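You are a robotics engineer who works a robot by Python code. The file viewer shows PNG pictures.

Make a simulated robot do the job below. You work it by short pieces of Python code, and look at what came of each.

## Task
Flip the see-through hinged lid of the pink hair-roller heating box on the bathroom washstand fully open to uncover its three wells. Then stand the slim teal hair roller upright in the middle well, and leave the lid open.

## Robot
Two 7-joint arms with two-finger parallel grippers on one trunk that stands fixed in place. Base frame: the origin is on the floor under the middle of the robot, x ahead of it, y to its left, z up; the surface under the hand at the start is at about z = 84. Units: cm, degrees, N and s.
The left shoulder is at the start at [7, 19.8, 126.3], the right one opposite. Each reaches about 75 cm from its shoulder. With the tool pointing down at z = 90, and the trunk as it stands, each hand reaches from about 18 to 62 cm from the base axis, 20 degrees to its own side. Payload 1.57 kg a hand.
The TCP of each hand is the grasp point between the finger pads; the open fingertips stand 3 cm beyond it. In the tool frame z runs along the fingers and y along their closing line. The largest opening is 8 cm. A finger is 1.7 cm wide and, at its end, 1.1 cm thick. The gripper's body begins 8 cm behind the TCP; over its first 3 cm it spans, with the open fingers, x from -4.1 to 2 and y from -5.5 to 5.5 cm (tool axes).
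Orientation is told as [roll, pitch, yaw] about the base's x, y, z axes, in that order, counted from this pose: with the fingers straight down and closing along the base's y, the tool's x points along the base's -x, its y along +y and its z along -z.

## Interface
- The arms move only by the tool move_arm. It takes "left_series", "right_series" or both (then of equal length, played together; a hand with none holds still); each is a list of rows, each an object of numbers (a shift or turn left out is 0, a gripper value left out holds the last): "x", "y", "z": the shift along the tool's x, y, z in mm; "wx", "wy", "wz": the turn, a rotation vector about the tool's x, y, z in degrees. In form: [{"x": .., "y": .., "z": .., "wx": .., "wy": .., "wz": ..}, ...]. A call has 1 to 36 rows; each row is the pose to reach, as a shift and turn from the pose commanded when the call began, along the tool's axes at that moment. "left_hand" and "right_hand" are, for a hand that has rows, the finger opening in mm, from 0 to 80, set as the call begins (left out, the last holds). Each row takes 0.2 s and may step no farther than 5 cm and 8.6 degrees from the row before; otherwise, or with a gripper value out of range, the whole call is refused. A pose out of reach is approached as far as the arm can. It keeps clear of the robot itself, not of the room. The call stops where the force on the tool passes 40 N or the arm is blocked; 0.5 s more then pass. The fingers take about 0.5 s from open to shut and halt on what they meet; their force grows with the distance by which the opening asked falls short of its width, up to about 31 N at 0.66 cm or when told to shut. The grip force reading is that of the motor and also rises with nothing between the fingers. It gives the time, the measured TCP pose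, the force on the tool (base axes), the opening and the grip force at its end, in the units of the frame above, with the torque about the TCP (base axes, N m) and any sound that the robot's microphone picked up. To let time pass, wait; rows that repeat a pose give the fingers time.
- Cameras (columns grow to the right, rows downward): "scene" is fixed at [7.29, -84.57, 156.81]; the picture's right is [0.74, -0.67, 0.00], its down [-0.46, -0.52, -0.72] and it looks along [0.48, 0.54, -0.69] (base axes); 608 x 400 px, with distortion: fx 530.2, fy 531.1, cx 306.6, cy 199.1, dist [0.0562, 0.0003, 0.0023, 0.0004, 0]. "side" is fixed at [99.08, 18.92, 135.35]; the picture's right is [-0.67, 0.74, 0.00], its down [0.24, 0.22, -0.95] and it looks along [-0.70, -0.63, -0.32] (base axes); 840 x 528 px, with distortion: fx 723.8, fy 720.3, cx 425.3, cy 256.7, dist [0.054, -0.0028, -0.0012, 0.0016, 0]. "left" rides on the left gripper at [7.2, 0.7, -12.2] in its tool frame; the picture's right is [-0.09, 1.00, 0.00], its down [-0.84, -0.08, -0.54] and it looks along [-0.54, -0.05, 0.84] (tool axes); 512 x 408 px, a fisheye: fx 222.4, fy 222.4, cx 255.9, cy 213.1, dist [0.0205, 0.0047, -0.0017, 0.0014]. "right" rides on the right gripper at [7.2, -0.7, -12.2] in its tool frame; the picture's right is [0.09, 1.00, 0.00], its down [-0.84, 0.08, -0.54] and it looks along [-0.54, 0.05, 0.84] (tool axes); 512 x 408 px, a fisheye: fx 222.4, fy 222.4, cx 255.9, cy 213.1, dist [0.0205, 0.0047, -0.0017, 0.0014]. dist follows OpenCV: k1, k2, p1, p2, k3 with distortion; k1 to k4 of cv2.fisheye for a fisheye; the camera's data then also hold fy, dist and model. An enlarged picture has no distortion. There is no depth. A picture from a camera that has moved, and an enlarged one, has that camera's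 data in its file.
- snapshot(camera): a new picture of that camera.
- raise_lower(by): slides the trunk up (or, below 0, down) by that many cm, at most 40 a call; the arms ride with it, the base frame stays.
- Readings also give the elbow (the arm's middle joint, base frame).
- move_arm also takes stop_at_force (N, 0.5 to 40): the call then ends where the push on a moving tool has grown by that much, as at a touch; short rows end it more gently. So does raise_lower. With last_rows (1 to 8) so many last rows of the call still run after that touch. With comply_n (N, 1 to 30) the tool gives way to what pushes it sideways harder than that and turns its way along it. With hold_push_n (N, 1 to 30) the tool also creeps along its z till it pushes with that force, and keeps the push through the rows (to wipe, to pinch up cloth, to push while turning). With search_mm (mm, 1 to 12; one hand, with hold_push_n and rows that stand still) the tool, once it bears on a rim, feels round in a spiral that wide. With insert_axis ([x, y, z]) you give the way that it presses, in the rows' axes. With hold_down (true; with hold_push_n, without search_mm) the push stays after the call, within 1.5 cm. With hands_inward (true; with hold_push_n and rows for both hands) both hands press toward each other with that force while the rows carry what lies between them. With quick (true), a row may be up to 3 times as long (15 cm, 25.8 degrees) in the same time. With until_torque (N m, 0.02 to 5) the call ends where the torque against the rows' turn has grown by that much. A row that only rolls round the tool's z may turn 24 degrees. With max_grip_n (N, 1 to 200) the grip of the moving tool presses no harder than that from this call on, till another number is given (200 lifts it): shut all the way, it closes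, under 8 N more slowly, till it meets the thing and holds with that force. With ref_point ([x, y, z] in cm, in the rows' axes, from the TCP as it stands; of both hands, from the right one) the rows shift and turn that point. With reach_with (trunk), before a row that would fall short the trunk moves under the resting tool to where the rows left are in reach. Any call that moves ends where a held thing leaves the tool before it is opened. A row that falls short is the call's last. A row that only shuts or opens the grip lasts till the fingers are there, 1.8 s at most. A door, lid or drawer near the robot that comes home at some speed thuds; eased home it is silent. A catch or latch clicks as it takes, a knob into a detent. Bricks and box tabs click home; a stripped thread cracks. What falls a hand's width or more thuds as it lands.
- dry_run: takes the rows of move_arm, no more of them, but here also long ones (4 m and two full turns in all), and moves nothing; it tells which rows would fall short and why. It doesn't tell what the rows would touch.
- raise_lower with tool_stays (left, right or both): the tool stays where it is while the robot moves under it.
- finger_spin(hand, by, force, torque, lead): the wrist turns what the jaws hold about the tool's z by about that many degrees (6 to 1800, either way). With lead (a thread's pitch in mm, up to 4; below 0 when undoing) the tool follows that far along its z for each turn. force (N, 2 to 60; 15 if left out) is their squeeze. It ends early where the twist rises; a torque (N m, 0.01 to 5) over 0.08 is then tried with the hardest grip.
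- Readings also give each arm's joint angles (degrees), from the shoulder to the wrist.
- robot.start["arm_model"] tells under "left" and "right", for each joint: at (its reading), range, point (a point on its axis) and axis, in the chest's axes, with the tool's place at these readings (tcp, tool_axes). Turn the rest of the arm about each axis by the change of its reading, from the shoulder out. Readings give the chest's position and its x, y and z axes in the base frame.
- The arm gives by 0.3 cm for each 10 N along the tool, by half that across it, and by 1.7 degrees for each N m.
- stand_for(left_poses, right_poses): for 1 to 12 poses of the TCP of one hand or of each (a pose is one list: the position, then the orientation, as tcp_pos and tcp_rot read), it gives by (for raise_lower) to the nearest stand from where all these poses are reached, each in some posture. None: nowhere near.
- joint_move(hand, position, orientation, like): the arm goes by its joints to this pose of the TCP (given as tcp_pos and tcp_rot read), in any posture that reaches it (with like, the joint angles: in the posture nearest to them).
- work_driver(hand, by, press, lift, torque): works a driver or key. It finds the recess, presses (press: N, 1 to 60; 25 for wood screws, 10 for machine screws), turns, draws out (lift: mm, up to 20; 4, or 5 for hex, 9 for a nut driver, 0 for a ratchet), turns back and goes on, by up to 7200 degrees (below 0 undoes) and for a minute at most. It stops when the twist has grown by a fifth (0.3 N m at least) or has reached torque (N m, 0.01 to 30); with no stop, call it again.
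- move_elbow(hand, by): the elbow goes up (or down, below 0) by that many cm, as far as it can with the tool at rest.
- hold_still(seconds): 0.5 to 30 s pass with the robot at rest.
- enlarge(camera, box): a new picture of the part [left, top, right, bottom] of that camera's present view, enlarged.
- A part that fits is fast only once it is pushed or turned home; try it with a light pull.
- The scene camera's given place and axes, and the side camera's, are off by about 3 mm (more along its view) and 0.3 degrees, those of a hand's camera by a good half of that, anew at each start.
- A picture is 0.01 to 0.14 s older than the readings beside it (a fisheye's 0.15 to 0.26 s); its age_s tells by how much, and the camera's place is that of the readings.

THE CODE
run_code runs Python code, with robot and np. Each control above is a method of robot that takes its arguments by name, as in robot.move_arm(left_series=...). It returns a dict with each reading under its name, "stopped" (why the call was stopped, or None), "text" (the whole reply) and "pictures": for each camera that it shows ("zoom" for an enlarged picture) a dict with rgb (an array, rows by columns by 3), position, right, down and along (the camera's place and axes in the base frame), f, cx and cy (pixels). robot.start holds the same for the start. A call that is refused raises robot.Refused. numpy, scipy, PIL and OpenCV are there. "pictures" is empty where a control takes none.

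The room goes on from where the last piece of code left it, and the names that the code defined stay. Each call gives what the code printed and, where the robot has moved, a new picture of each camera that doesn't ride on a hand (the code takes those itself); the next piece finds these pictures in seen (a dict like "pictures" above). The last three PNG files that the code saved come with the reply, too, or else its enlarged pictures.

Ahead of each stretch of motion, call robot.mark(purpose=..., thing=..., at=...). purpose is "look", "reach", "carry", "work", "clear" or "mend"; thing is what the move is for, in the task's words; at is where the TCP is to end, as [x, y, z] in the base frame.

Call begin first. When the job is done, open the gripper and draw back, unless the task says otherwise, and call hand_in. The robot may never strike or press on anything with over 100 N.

Request:
begin()

```text
The code runs in /workdir/runs/start0.
time: 0.0
left_tcp_pos: [44.92, -3.73, 114.36]
left_tcp_rot: [-0.1, 0.0, 0.0]
left_force: [-0.3, -0.1, -0.1]
left_wrist_torque: [0.02, -0.01, 0.0]
left_gripper_width: 8.01
left_gripper_force: 0.1
left_joint angles: [103.0, 13.1, -86.8, 91.8, 102.8, -95.6, 79.8]
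left_elbow: [31.41, 22.7, 132.17]
right_tcp_pos: [37.32, -39.15, 120.69]
right_tcp_rot: [0.1, 0.0, -0.1]
right_force: [0.6, 0.0, -0.2]
right_wrist_torque: [0.02, -0.01, -0.02]
right_gripper_width: 8.01
right_gripper_force: 0.2
right_joint angles: [5.3, 131.8, -13.2, 91.5, -48.3, 84.4, 172.4]
right_elbow: [7.97, -38.91, 142.68]
trunk travel left (down, up): [-83.7, 10.3]
chest position: [0.31, -0.21, 126.25]
chest axes: [[1.0, -0.0002, -0.0024], [0.0002, 1.0, 0.0014], [0.0024, -0.0014, 1.0]]
at 0 s; pictures: scene, side
```

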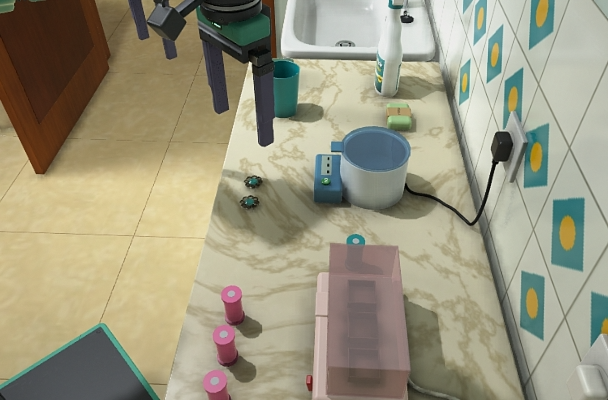

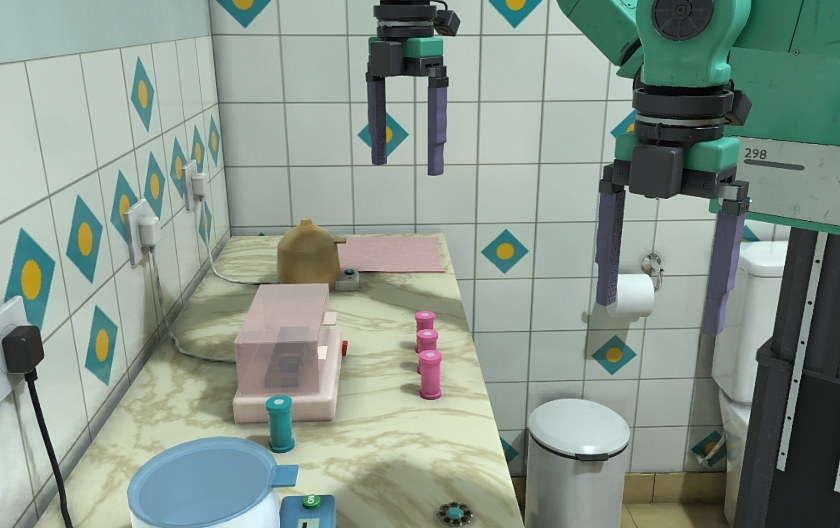

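```python
from PIL import Image
import cv2, json
print(robot.start.keys())
print(robot.start["arm_model"])
P={}
P['scene']=robot.start['pictures']['scene'];P['side']=robot.start['pictures']['side']
print({k:v for k,v in P['scene'].items() if k!='rgb'})
def save(p,n,s=1):
    im=Image.fromarray(p['rgb'].astype('uint8'))
    if s!=1: im=im.resize((int(im.width*s),int(im.height*s)),Image.LANCZOS)
    im.save(n)
P['z1']=robot.enlarge(camera='side',box=[210,260,390,470])['pictures']['zoom']
P['z2']=robot.enlarge(camera='scene',box=[270,220,450,400])['pictures']['zoom']
P['r0']=robot.snapshot(camera='right')['pictures']['right']
for k in ['z1','z2','r0']:
    print(k,P[k]['rgb'].shape,{a:v for a,v in P[k].items() if a!='rgb'})
save(P['z1'],'z1.png');save(P['z2'],'z2.png');save(P['r0'],'r0.png',2)
```

```text
dict_keys(['stopped', 'text', 'time', 'left_tcp_pos', 'left_tcp_rot', 'left_force', 'left_wrist_torque', 'left_gripper_width', 'left_gripper_force', 'left_joint angles', 'left_elbow', 'right_tcp_pos', 'right_tcp_rot', 'right_force', 'right_wrist_torque', 'right_gripper_width', 'right_gripper_force', 'right_joint angles', 'right_elbow', 'trunk travel left (down, up)', 'chest position', 'chest axes', 'pictures', 'arm_model'])
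{'left': {'at': [102.97, 13.09, -86.81, 91.85, 102.79, -95.55, 79.84], 'range': [[-66.0, 170.0], [-23.0, 147.0], [-147.0, 147.0], [2.0, 144.0], [-164.0, 164.0], [-115.0, 115.0], [-172.0, 172.0]], 'point': [[6.7, 13.53, 0.03], [6.7, 20.01, 0.02], [13.81, 21.71, 1.67], [30.98, 22.97, 5.83], [35.25, 14.58, 7.36], [44.33, -3.38, 9.31], [44.35, -3.39, 3.81]], 'axis': [[0.0, -1.0, 0.0014], [-0.2268, 0.0014, 0.9739], [-0.9486, -0.2267, -0.2206], [0.2387, -0.0555, -0.9695], [-0.1769, 0.9792, -0.0996], [-0.984, -0.1781, -0.0037], [-0.0041, 0.0022, 1.0]], 'slides': [False, False, False, False, False, False, False], 'tcp': [44.41, -3.43, -11.69], 'tool_axes': [[-1.0, -0.0018, -0.0041], [-0.0018, 1.0, -0.0022], [0.0041, -0.0022, -1.0]]}, 'right': {'at': [5.32, 131.84, -13.17, 91.53, -48.33, 84.38, 172.38], 'range': [[-66.0, 170.0], [-23.0, 147.0], [-147.0, 147.0], [2.0, 144.0], [-164.0, 164.0], [-115.0, 115.0], [-172.0, 172.0]], 'point': [[6.7, -13.18, 0.06], [6.7, -19.66, 0.07], [6.23, -25.24, 5.06], [7.85, -38.67, 16.48], [16.76, -41.96, 17.46], [36.65, -38.83, 15.64], [36.67, -38.84, 10.14]], 'axis': [[0.0, -1.0, 0.0014], [-0.9955, -0.0001, -0.0951], [-0.0635, -0.7441, 0.6651], [0.1578, 0.6506, 0.7429], [0.9868, -0.1322, -0.0939], [0.1327, 0.9912, -0.0012], [0.0039, -0.0017, -1.0]], 'slides': [False, False, False, False, False, False, False], 'tcp': [36.73, -38.87, -5.36], 'tool_axes': [[-1.0, 0.0001, -0.0039], [0.0001, 1.0, -0.0017], [0.0039, -0.0017, -1.0]]}}
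{'position': array([  7.29, -84.57, 156.81]), 'right': array([ 0.7433, -0.669 ,  0.    ]), 'down': array([-0.4636, -0.5151, -0.721 ]), 'along': array([ 0.4823,  0.5359, -0.693 ]), 'f': 530.2, 'cx': 306.6, 'cy': 199.1, 'fy': 531.1, 'dist': array([0.0562, 0.0003, 0.0023, 0.0004, 0.    ]), 'model': 'radial', 'age_s': 0.085}
z1 (526, 840, 3) {'position': array([ 99.08,  18.92, 135.35]), 'right': array([-0.6685,  0.7437,  0.    ]), 'down': array([ 0.2405,  0.2162, -0.9463]), 'along': array([-0.7038, -0.6326, -0.3234]), 'f': 1810.2, 'cx': 732.3, 'cy': -8.4, 'age_s': 0.099}
z2 (397, 608, 3) {'position': array([  7.29, -84.57, 156.81]), 'right': array([ 0.7433, -0.669 ,  0.    ]), 'down': array([-0.4636, -0.5151, -0.721 ]), 'along': array([ 0.4823,  0.5359, -0.693 ]), 'f': 1183.8, 'cx': 185.3, 'cy': -46.3, 'age_s': 0.085}
r0 (408, 512, 3) {'position': array([ 30.15, -39.91, 132.86]), 'right': array([-9.080e-02,  9.959e-01, -3.000e-04]), 'down': array([0.8379, 0.0766, 0.5405]), 'along': array([ 0.5383,  0.0488, -0.8414]), 'f': 222.4, 'cx': 255.9, 'cy': 213.1, 'fy': 222.4, 'dist': array([ 0.0205,  0.0047, -0.0017,  0.0014]), 'model': 'fisheye', 'age_s': 0.208}
at 0 s; pictures: z1.png, z2.png, r0.png
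```

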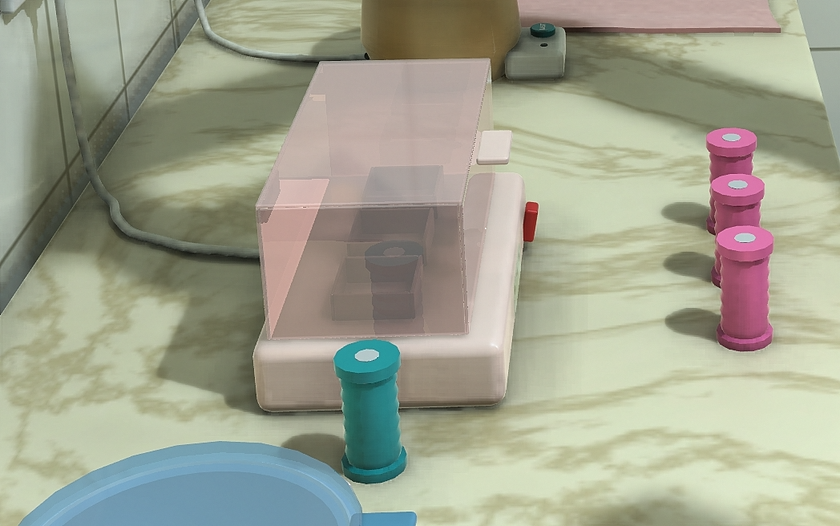

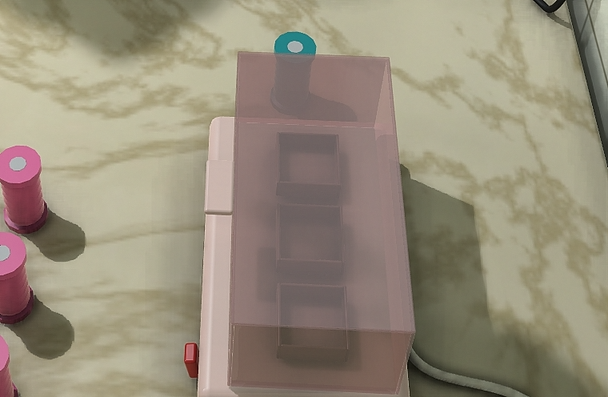

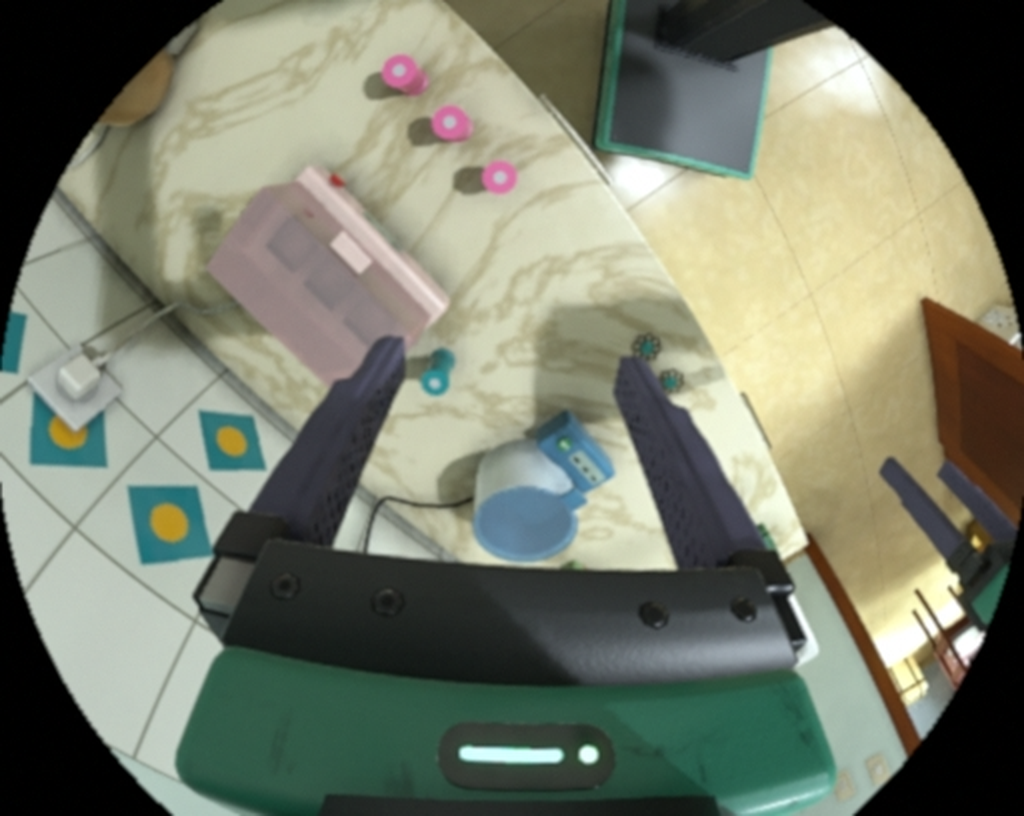

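```python
P['z3']=robot.enlarge(camera='side',box=[225,275,365,363])['pictures']['zoom']
P['z4']=robot.enlarge(camera='side',box=[215,355,375,460])['pictures']['zoom']
P['z5']=robot.enlarge(camera='scene',box=[295,228,415,318])['pictures']['zoom']
P['z6']=robot.enlarge(camera='scene',box=[295,310,425,400])['pictures']['zoom']
P['z7']=robot.enlarge(camera='right',box=[95,75,245,205])['pictures']['zoom']
P['l0']=robot.snapshot(camera='left')['pictures']['left']
for k in ['z3','z4','z5']:
    save(P[k],k+'.png',1.5 if k!='z5' else 2)
```

```text
at 0 s; pictures: z3.png, z4.png, z5.png
```

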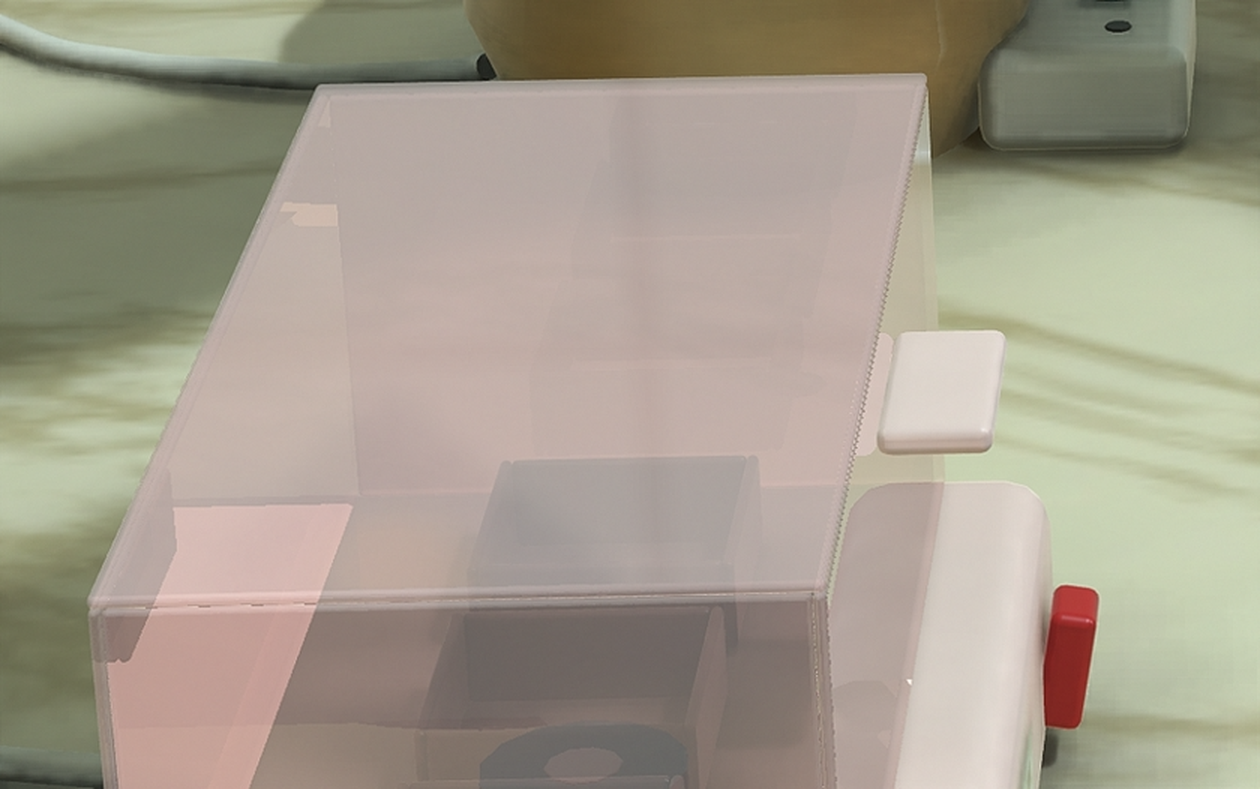

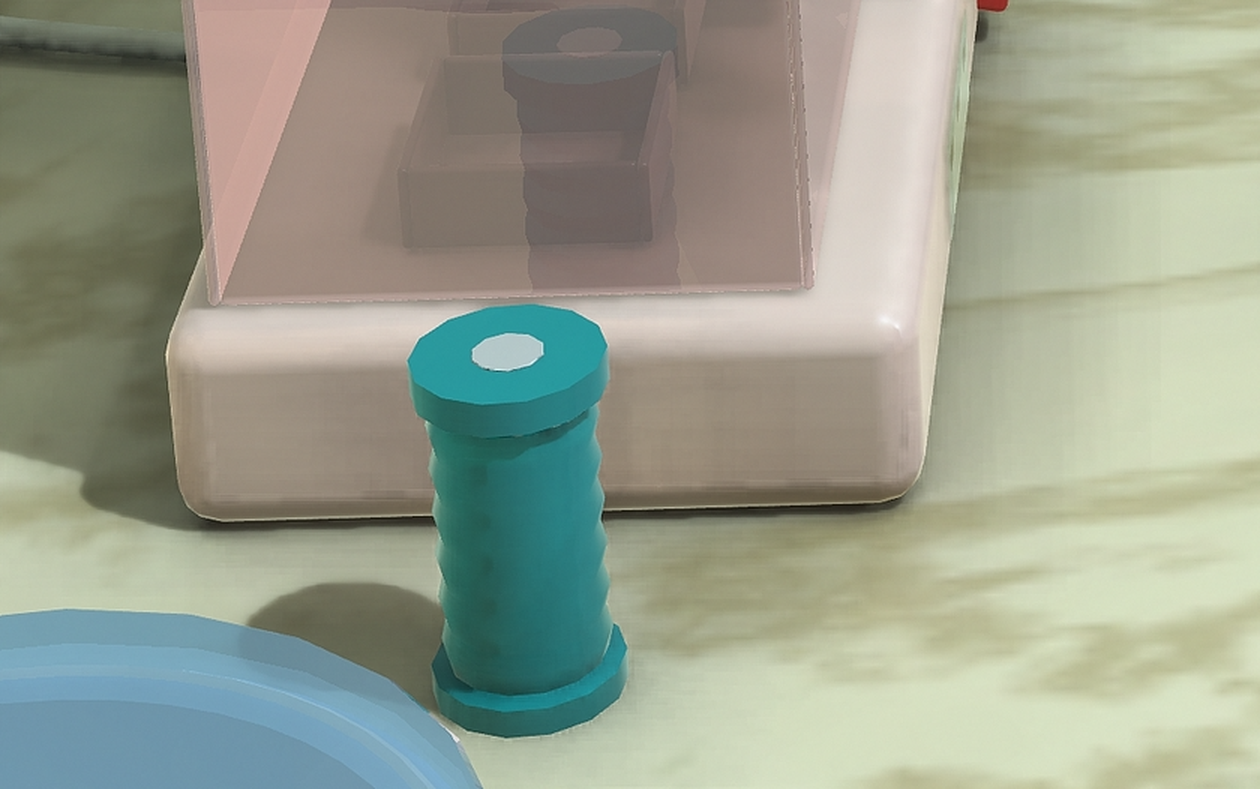

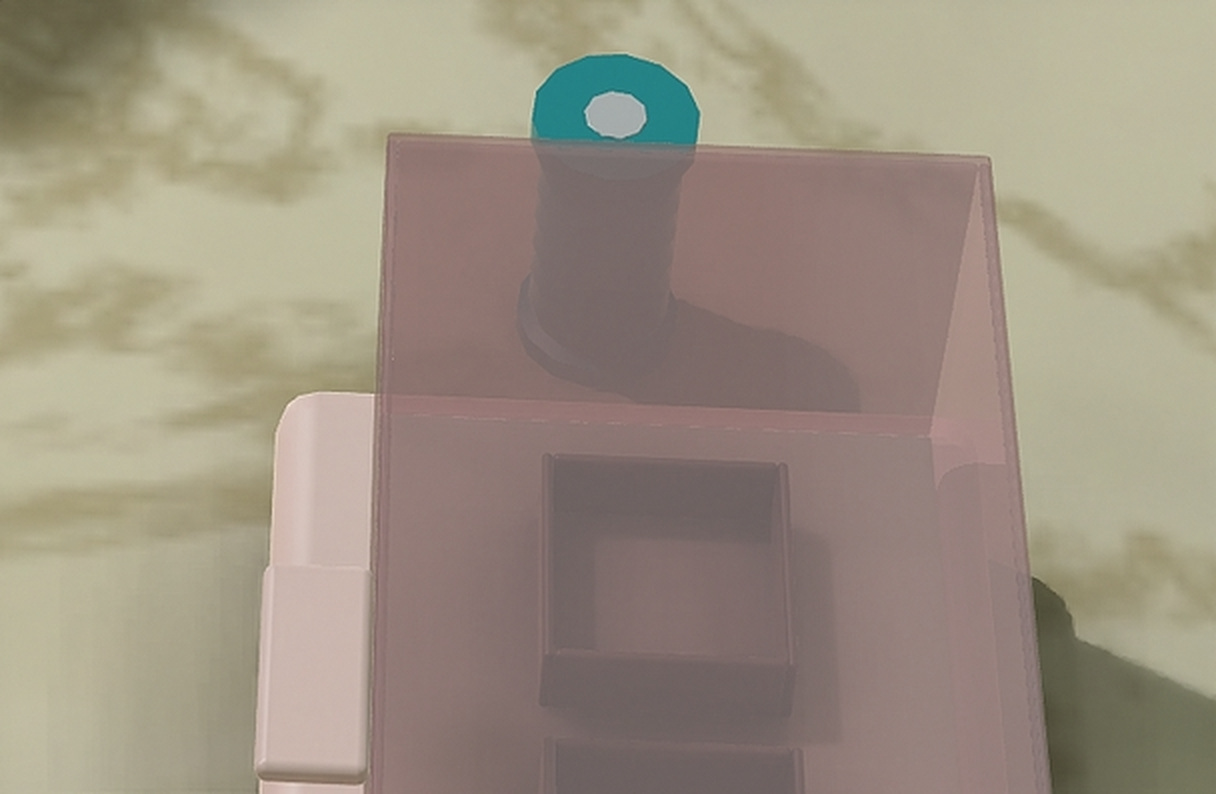

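```python
for k in ['z6','z7','l0']:
    save(P[k],k+'.png',2); print(P[k]['rgb'].shape)
```

```text
(397, 608, 3)
(512, 512, 3)
(408, 512, 3)
at 0 s; pictures: z6.png, z7.png, l0.png
```

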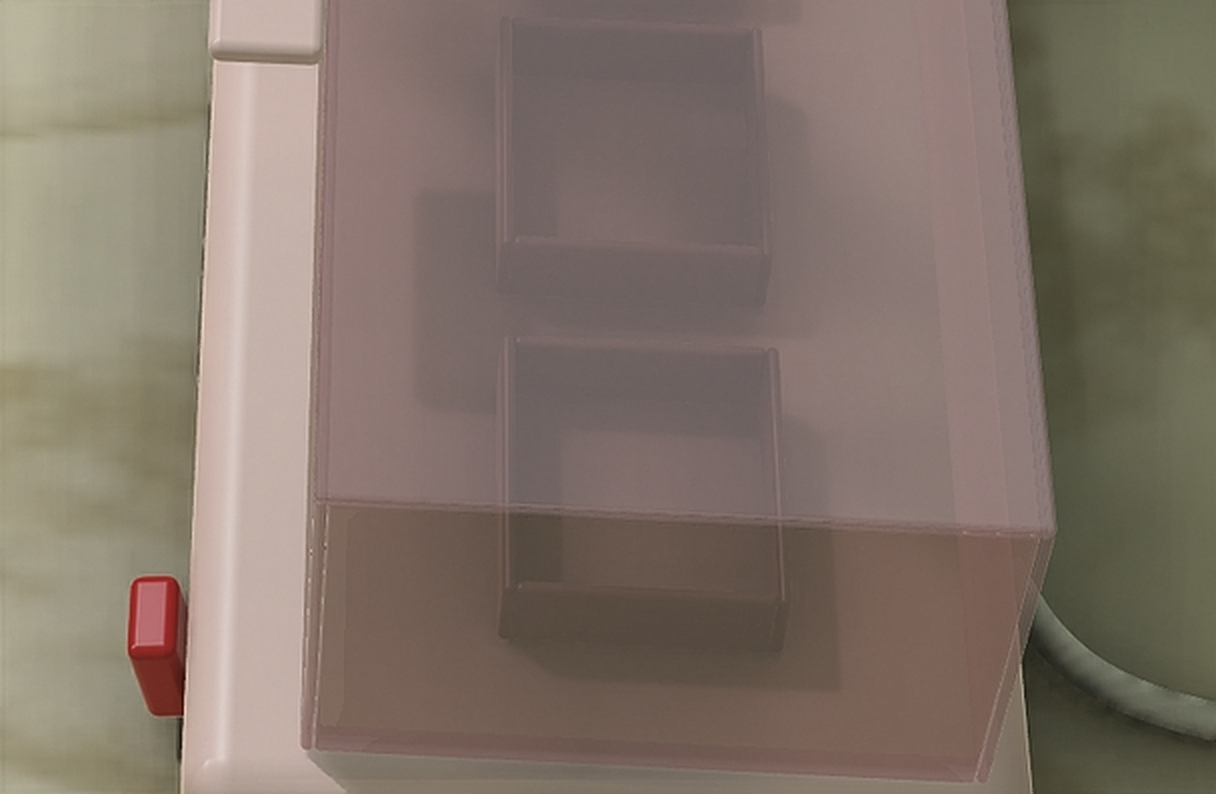

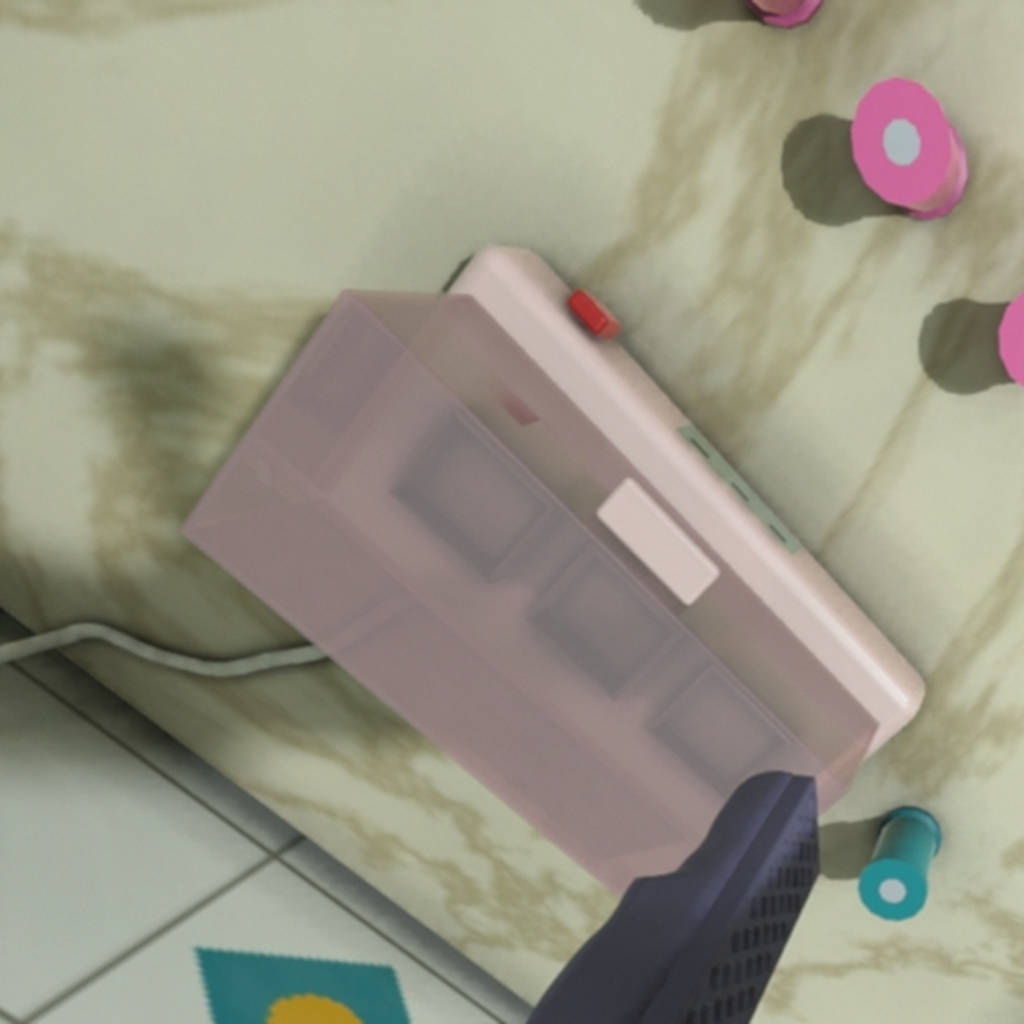

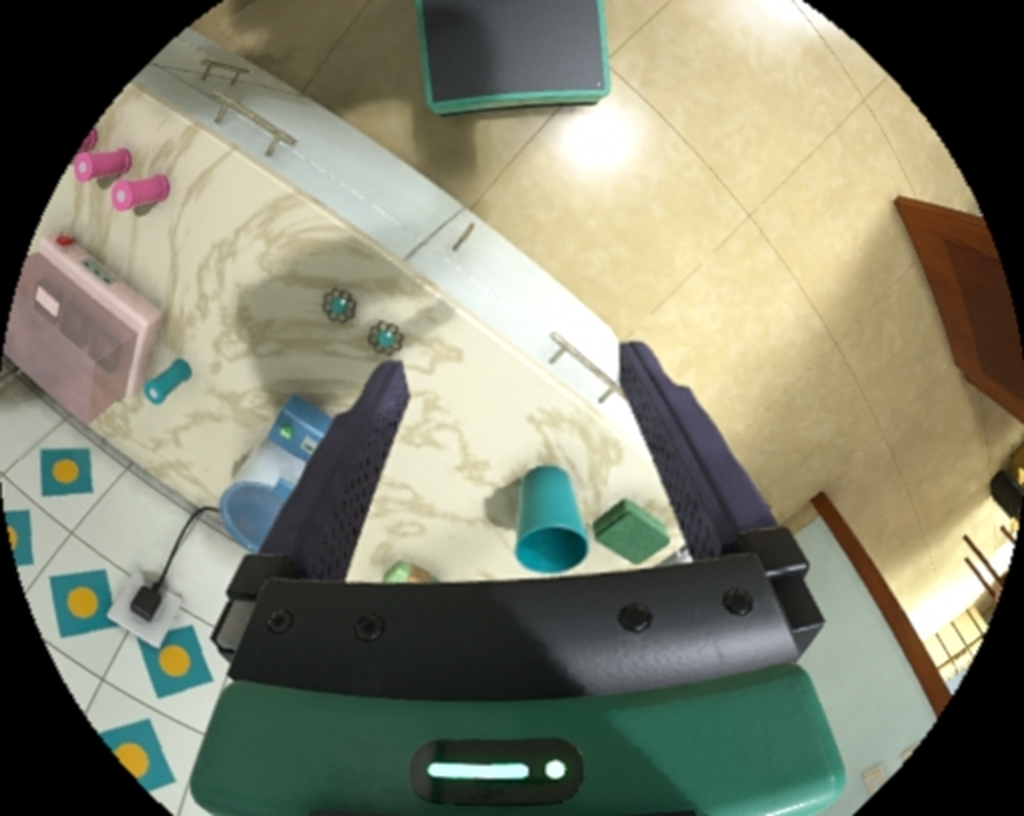

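```python
np.set_printoptions(precision=2,suppress=True,linewidth=160)
def ray(p,u,v,s=1):
    u=(u+0.5)/s-0.5; v=(v+0.5)/s-0.5
    fx=p['f'];fy=p.get('fy',fx)
    K=np.array([[fx,0,p['cx']],[0,fy,p['cy']],[0,0,1.]])
    pt=np.array([[[u,v]]],float)
    if p.get('model')=='fisheye':
        x,y=cv2.fisheye.undistortPoints(pt,K,np.array(p['dist'],float))[0,0]
    elif p.get('model')=='radial':
        x,y=cv2.undistortPoints(pt,K,np.array(p['dist'],float))[0,0]
    else: x,y=(u-p['cx'])/fx,(v-p['cy'])/fy
    d=x*np.array(p['right'])+y*np.array(p['down'])+np.array(p['along'])
    return np.array(p['position'],float),d/np.linalg.norm(d)
def tri(*rs):
    A=np.zeros((3,3));b=np.zeros(3)
    for o,d in rs:
        M=np.eye(3)-np.outer(d,d);A+=M;b+=M@o
    X=np.linalg.solve(A,b)
    return X,np.array([np.linalg.norm(np.cross(X-o,d)) for o,d in rs])
def onz(r,z):
    o,d=r;return o+d*(z-o[2])/d[2]
def proj(p,X,s=1):
    X=np.atleast_2d(X)-np.array(p['position'])
    c=np.stack([X@p['right'],X@p['down'],X@p['along']],1)
    fx=p['f'];fy=p.get('fy',fx)
    K=np.array([[fx,0,p['cx']],[0,fy,p['cy']],[0,0,1.]])
    if p.get('model')=='fisheye':
        uv=cv2.fisheye.projectPoints(c[:,None],np.zeros(3),np.zeros(3),K,np.array(p['dist'],float))[0][:,0]
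    else:
        uv=cv2.projectPoints(c,np.zeros(3),np.zeros(3),K,np.array(p.get('dist',np.zeros(5)),float))[0][:,0]
    return (uv+.5)*s-.5
S={'z1':1,'z2':1,'z3':1.5,'z4':1.5,'z5':2,'z6':2,'z7':2,'r0':2,'l0':2,'scene':1,'side':1}
def R(k,u,v): return ray(P[k],u,v,S[k])
pts={
'roller top':[('z4',507,352),('z5',615,115),('z7',892,890),('l0',153,393)],
'lid top front near(+)':[('z3',826,587),('z5',387,134)],
'lid top back near':[('z3',89,600),('z5',991,157)],
'lid top front far':[('z3',926,74),('z6',316,498),('z7',346,290)],
'lid top back far':[('z3',316,87),('z6',1056,530),('z7',183,529)],
'lid bot front near':[('z4',812,289),('z5',375,413),('z7',879,724)],
'lid bot back near':[('z4',210,305),('z5',942,436)],
'lid bot front far':[('z3',944,484),('z6',302,748),('z7',470,295)],
'tab out near':[('z3',993,437),('z5',264,567),('z7',720,573)],
'tab out far':[('z3',1005,332),('z5',255,768),('z7',629,477)],
'tab in near':[('z3',878,439),('z5',372,570),('z7',689,606)],
'tab in far':[('z3',898,333),('z5',367,772),('z7',596,512)],
'well1 front near':[('z4',650,166),('z5',543,454)],
'well1 back near':[('z4',399,171),('z5',788,463)],
'well1 front far':[('z4',674,52),('z5',542,656)],
'well1 back far':[('z4',438,58),('z5',796,665)],
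'well3 front far':[('z3',757,457),('z6',503,588)],
'well3 back far':[('z3',501,462),('z6',790,601)],
'pink1':[('z1',745,238),('z2',17,164),('r0',499,177)],
'pink2':[('z1',737,185),('z2',2,253),('z7',901,142)],
}
X={}
for k,v in pts.items():
    X[k],e=tri(*[R(*a) for a in v]);print(k,X[k],e)
```

```text
roller top [ 52.88 -46.27  90.1 ] [0.28 0.27 0.14 0.22]
lid top front near(+) [ 46.16 -46.9   95.59] [0.12 0.12]
lid top back near [ 53.49 -54.23  95.64] [0.09 0.09]
lid top front far [ 31.62 -61.43  95.61] [0.22 0.15 0.23]
lid top back far [ 38.95 -68.71  95.56] [0.27 0.2  0.32]
lid bot front near [ 45.97 -47.09  87.94] [0.2  0.18 0.19]
lid bot back near [ 53.46 -54.3   87.97] [0.11 0.11]
lid bot front far [ 31.66 -61.41  87.96] [0.24 0.2  0.27]
tab out near [ 38.91 -51.57  94.18] [0.19 0.17 0.21]
tab out far [ 36.15 -54.32  94.27] [0.24 0.17 0.25]
tab in near [ 40.16 -52.78  94.19] [0.21 0.18 0.23]
tab in far [ 37.36 -55.56  94.29] [0.22 0.19 0.27]
well1 front near [ 46.87 -50.43  89.42] [0.1 0.1]
well1 back near [ 49.97 -53.51  89.45] [0.1 0.1]
well1 front far [ 43.81 -53.51  89.43] [0.14 0.14]
well1 back far [ 46.89 -56.54  89.44] [0.1 0.1]
well3 front far [ 35.38 -61.99  89.41] [0.14 0.14]
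well3 back far [ 38.47 -65.06  89.42] [0.14 0.14]
pink1 [ 31.08 -41.    90.1 ] [0.24 0.23 0.26]
pink2 [ 26.22 -45.91  90.09] [0.25 0.17 0.29]
at 0 s; pictures: none, as the robot has not moved
```

```python
P['z8']=robot.enlarge(camera='side',box=[90,180,290,400])['pictures']['zoom']
P['z9']=robot.enlarge(camera='side',box=[560,130,790,350])['pictures']['zoom']
P['z10']=robot.enlarge(camera='right',box=[5,110,135,230])['pictures']['zoom']
S.update(z8=1.5,z9=1.5,z10=2)
for k in ['z8','z9','z10']: save(P[k],k+'.png',S[k])
```

```text
at 0 s; pictures: z8.png, z9.png, z10.png
```

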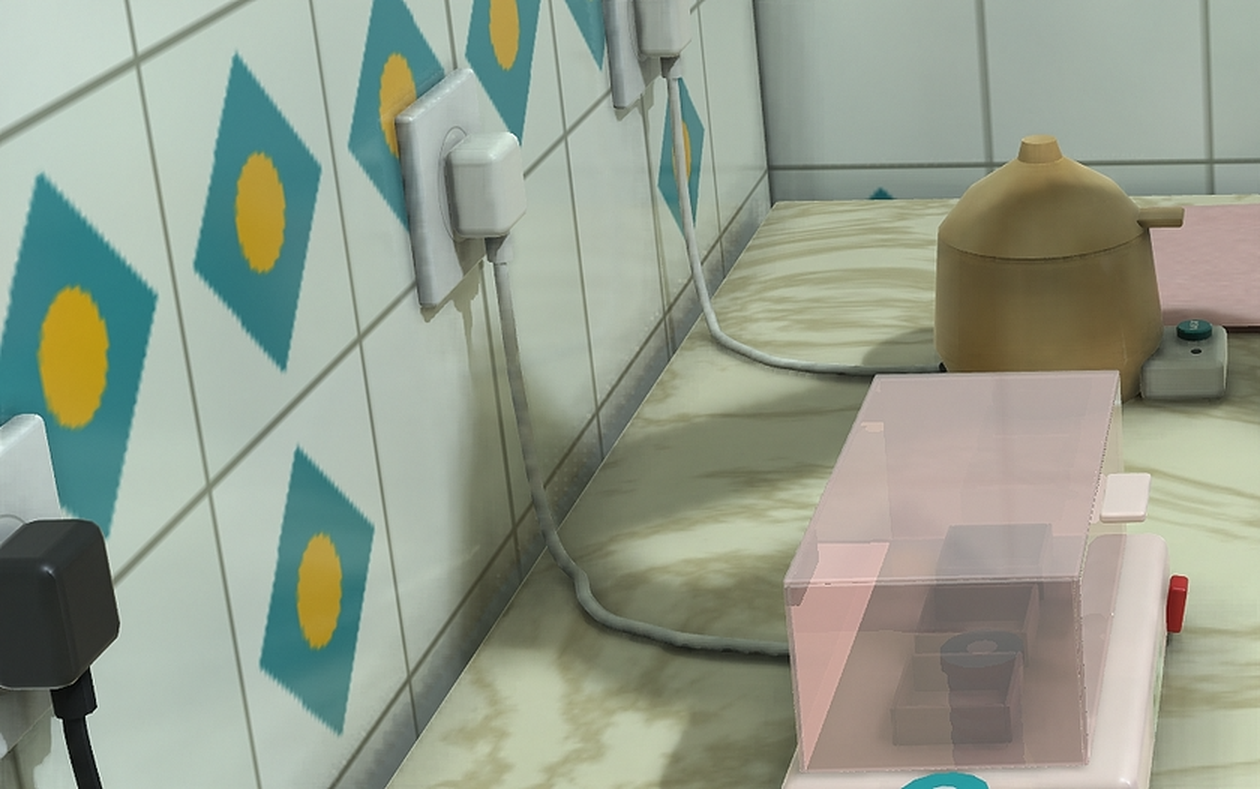

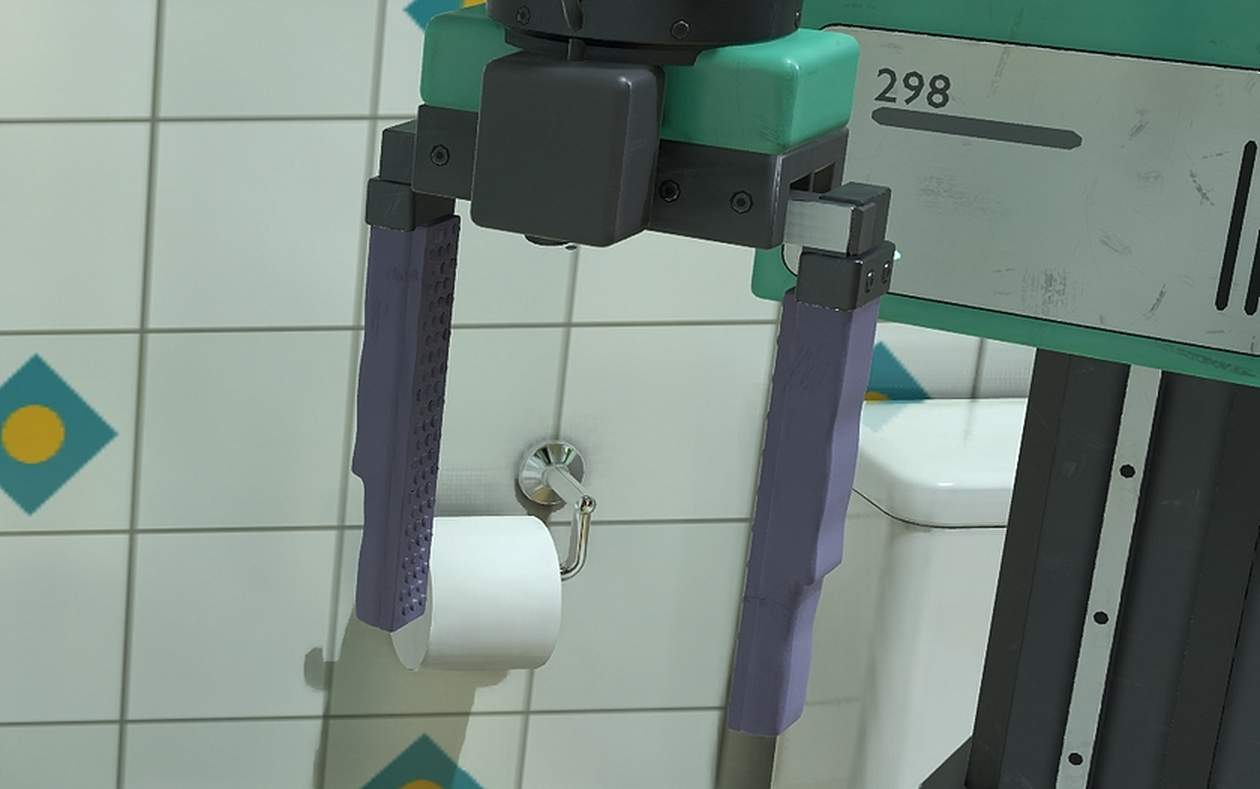

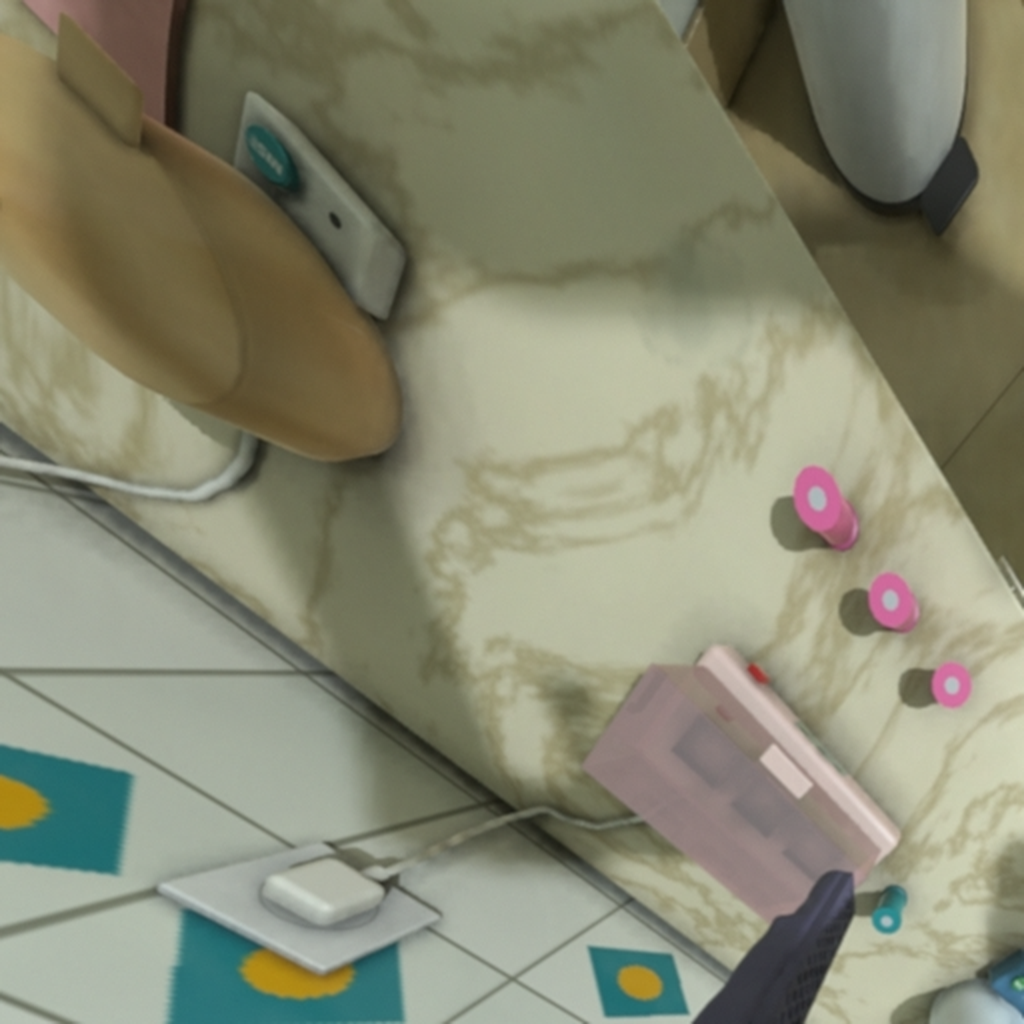

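```python
from scipy.spatial.transform import Rotation as Rot
from scipy.optimize import least_squares
ea=np.array([1,1,0])/2**.5; eb=np.array([1,-1,0])/2**.5; ez=np.array([0,0,1.])
def AB(X): return np.array([X@ea,X@eb,X[2]])
def W(a,b,z): return a*ea+b*eb+z*ez
pts.update({
'plate top near':[('z8',411,114),('z10',320,970)],
'plate bot near':[('z8',436,305),('z10',438,913)],
'plate top far':[('z8',471,69),('z10',159,887)],
'red sw':[('z3',1076,602),('z6',153,612),('z7',588,310)],
})
cam={'z1':0,'z3':0,'z4':0,'z8':0,'z9':0,'z2':1,'z5':1,'z6':1,'z7':2,'z10':2,'r0':2,'l0':3}
raw={k:[(cam[a[0]],)+R(*a) for a in v] for k,v in pts.items()}
def corr(x,c,o,d):
    return o+x[6*c:6*c+3],Rot.from_rotvec(np.radians(x[6*c+3:6*c+6])).apply(d)
def res(x):
    r=[]
    for k,v in raw.items():
        rs=[corr(x,*a) for a in v];Xk,_=tri(*rs)
        for (o,d),a in zip(rs,v): r+=list(np.cross(Xk-o,d)/(0.04 if a[0]<2 else 0.06 if a[0]==2 else 0.15))
    sig=np.array([.3]*6+[.3]*6+[.17]*12)
    return np.r_[r,x/sig]
sol=least_squares(res,np.zeros(24));xc=sol.x;print(xc.reshape(4,6))
for k,v in raw.items():
    X[k],e=tri(*[corr(xc,*a) for a in v]);print(k,AB(X[k]),e)
print('plug',AB(tri(R('z8',497,145),R('z10',322,915))[0]),AB(tri(R('z8',518,133),R('z10',263,885))[0]))
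print('wall foot',AB(onz(R('z8',388,787),84)),AB(onz(R('z8',775,202),84)))
# counter height from roller foot / box foot
o,d=corr(xc,0,*R('z4',530,736));print('roller foot',[AB(onz((o,d),z)) for z in (83.6,84,84.4)])
for uv in [(408,360),(608,346)]:
    print(AB(onz(corr(xc,0,*R('z4',*uv)),X['roller top'][2])))
```

```text
[[-0.13 -0.05 -0.06  0.01  0.15 -0.12]
 [-0.19  0.04  0.08 -0.14  0.07 -0.04]
 [ 0.04 -0.03  0.    0.06 -0.04  0.06]
 [ 0.06  0.03 -0.01  0.03 -0.04  0.05]]
roller top [ 4.65 70.01 90.12] [0.02 0.03 0.02 0.01]
lid top front near(+) [-0.86 65.62 95.6 ] [0.01 0.01]
lid top back near [-0.88 75.98 95.64] [0.01 0.01]
lid top front far [-21.18  65.66  95.65] [0.02 0.02 0.03]
lid top back far [-21.15  75.97  95.6 ] [0.06 0.03 0.08]
lid bot front near [-0.93 65.66 87.98] [0.01 0.05 0.06]
lid bot back near [-0.95 76.01 87.97] [0. 0.]
lid bot front far [-21.16  65.67  88.  ] [0.04 0.02 0.05]
tab out near [-9.06 63.84 94.23] [0.02 0.02 0.04]
tab out far [-12.96  63.84  94.31] [0.03 0.02 0.03]
tab in near [-9.04 65.58 94.23] [0.01 0.01 0.01]
tab in far [-12.98  65.56  94.33] [0.01 0.02 0.03]
well1 front near [-2.87 68.61 89.42] [0.02 0.02]
well1 back near [-2.86 72.97 89.45] [0.01 0.01]
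well1 front far [-7.21 68.61 89.44] [0.01 0.01]
well1 back far [-7.18 72.93 89.45] [0.02 0.02]
well3 front far [-19.15  68.63  89.46] [0.01 0.01]
well3 back far [-19.14  72.99  89.47] [0.01 0.01]
pink1 [-7.13 50.84 90.12] [0.04 0.05 0.07]
pink2 [-14.04  50.87  90.1 ] [0.   0.04 0.04]
plate top near [-22.04  94.25 107.17] [0. 0.]
plate bot near [-22.29  94.34  98.72] [0.04 0.04]
plate top far [-29.96  94.26 107.13] [0.06 0.06]
red sw [-18.5   63.23  86.89] [0.01 0.03 0.04]
plug [-24.54  92.2  105.03] [-27.59  92.34 104.88]
wall foot [-7.4  93.77 84.  ] [-84.11  93.99  84.  ]
roller foot [array([ 5.77, 69.91, 83.6 ]), array([ 6.37, 69.81, 84.  ]), array([ 6.97, 69.7 , 84.4 ])]
[ 4.84 71.59 90.12]
[ 4.56 68.41 90.12]
at 0 s; pictures: none, as the robot has not moved
```

```python
R0=np.diag([-1.,1,-1])
def rpy2R(r): return Rot.from_euler('xyz',r,degrees=True).as_matrix()@R0
def R2rpy(M): return Rot.from_matrix(M@R0.T).as_euler('xyz',degrees=True)
def Rt(t):
    z=np.sin(np.radians(t))*eb-np.cos(np.radians(t))*ez
    return np.stack([np.cross(ea,z),ea,z],1)
cur=[np.array(robot.start['right_tcp_pos'],float),rpy2R(robot.start['right_tcp_rot'])]
def rows(poses,base=None):
    p0,M0=base or cur
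    out=[]
    for p,M in poses:
        d=M0.T@(p-p0)*10;w=np.degrees(Rot.from_matrix(M0.T@M).as_rotvec())
        out.append(dict(x=float(d[0]),y=float(d[1]),z=float(d[2]),wx=float(w[0]),wy=float(w[1]),wz=float(w[2])))
    return out
H=np.array([76.0,87.97]);PV=np.array([64.3,94.1]);A0=-11.01
def rot2(q,th,H):
    c,s=np.cos(np.radians(th)),np.sin(np.radians(th));d=np.array(q)-H
    return H+np.array([c*d[0]+s*d[1],-s*d[0]+c*d[1]])
def lidpose(th,t=45):
    q=rot2(PV,th,H);M=Rt(t)
    return W(A0,*q)-2.35*M[:,2],M
for t in (45,50):
    g=lidpose(0,t);pre=(g[0]-4*g[1][:,2],g[1])
    r=robot.dry_run(right_series=rows([pre,g]+[lidpose(th,t) for th in range(10,121,10)]))
    print(t,r['text'])
from PIL import ImageDraw
P['f1']=robot.enlarge(camera='side',box=[585,255,745,345])['pictures']['zoom']
P['f2']=robot.enlarge(camera='scene',box=[195,70,305,155])['pictures']['zoom']
def drawfing(p,pos,M,w,n,s):
    im=Image.fromarray(p['rgb']).resize((int(p['rgb'].shape[1]*s),int(p['rgb'].shape[0]*s)),Image.LANCZOS);d=ImageDraw.Draw(im)
    for sg in (-1,1):
        q=np.array([[-.85,sg*w/2,0],[-.85,sg*w/2,3],[.85,sg*w/2,3],[.85,sg*w/2,0]])
        d.line([tuple(x) for x in proj(p,pos+q@M.T,s)],fill='red')
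    im.save(n)
drawfing(P['f1'],np.array(robot.start['left_tcp_pos']),rpy2R(robot.start['left_tcp_rot']),8,'f1.png',1.5)
drawfing(P['f2'],cur[0],cur[1],8,'f2.png',2)
```

```text
45 right hand would fall short: row 1, 13, 14 (row 1: joint 2, 7 at its end (1 is at the shoulder); short by 17.5 cm and 45.0 degrees; another posture of the arm reaches the last pose; with reach_with the robot looks for a place from which the rows are in reach)
50 right hand would fall short: row 1, 2, 3, 13, 14 (row 1: joint 2, 7 at its end (1 is at the shoulder); short by 18.5 cm and 49.0 degrees; another posture of the arm reaches the last pose; with reach_with the robot looks for a place from which the rows are in reach)
at 0 s; pictures: scene, side, f1.png, f2.png
```

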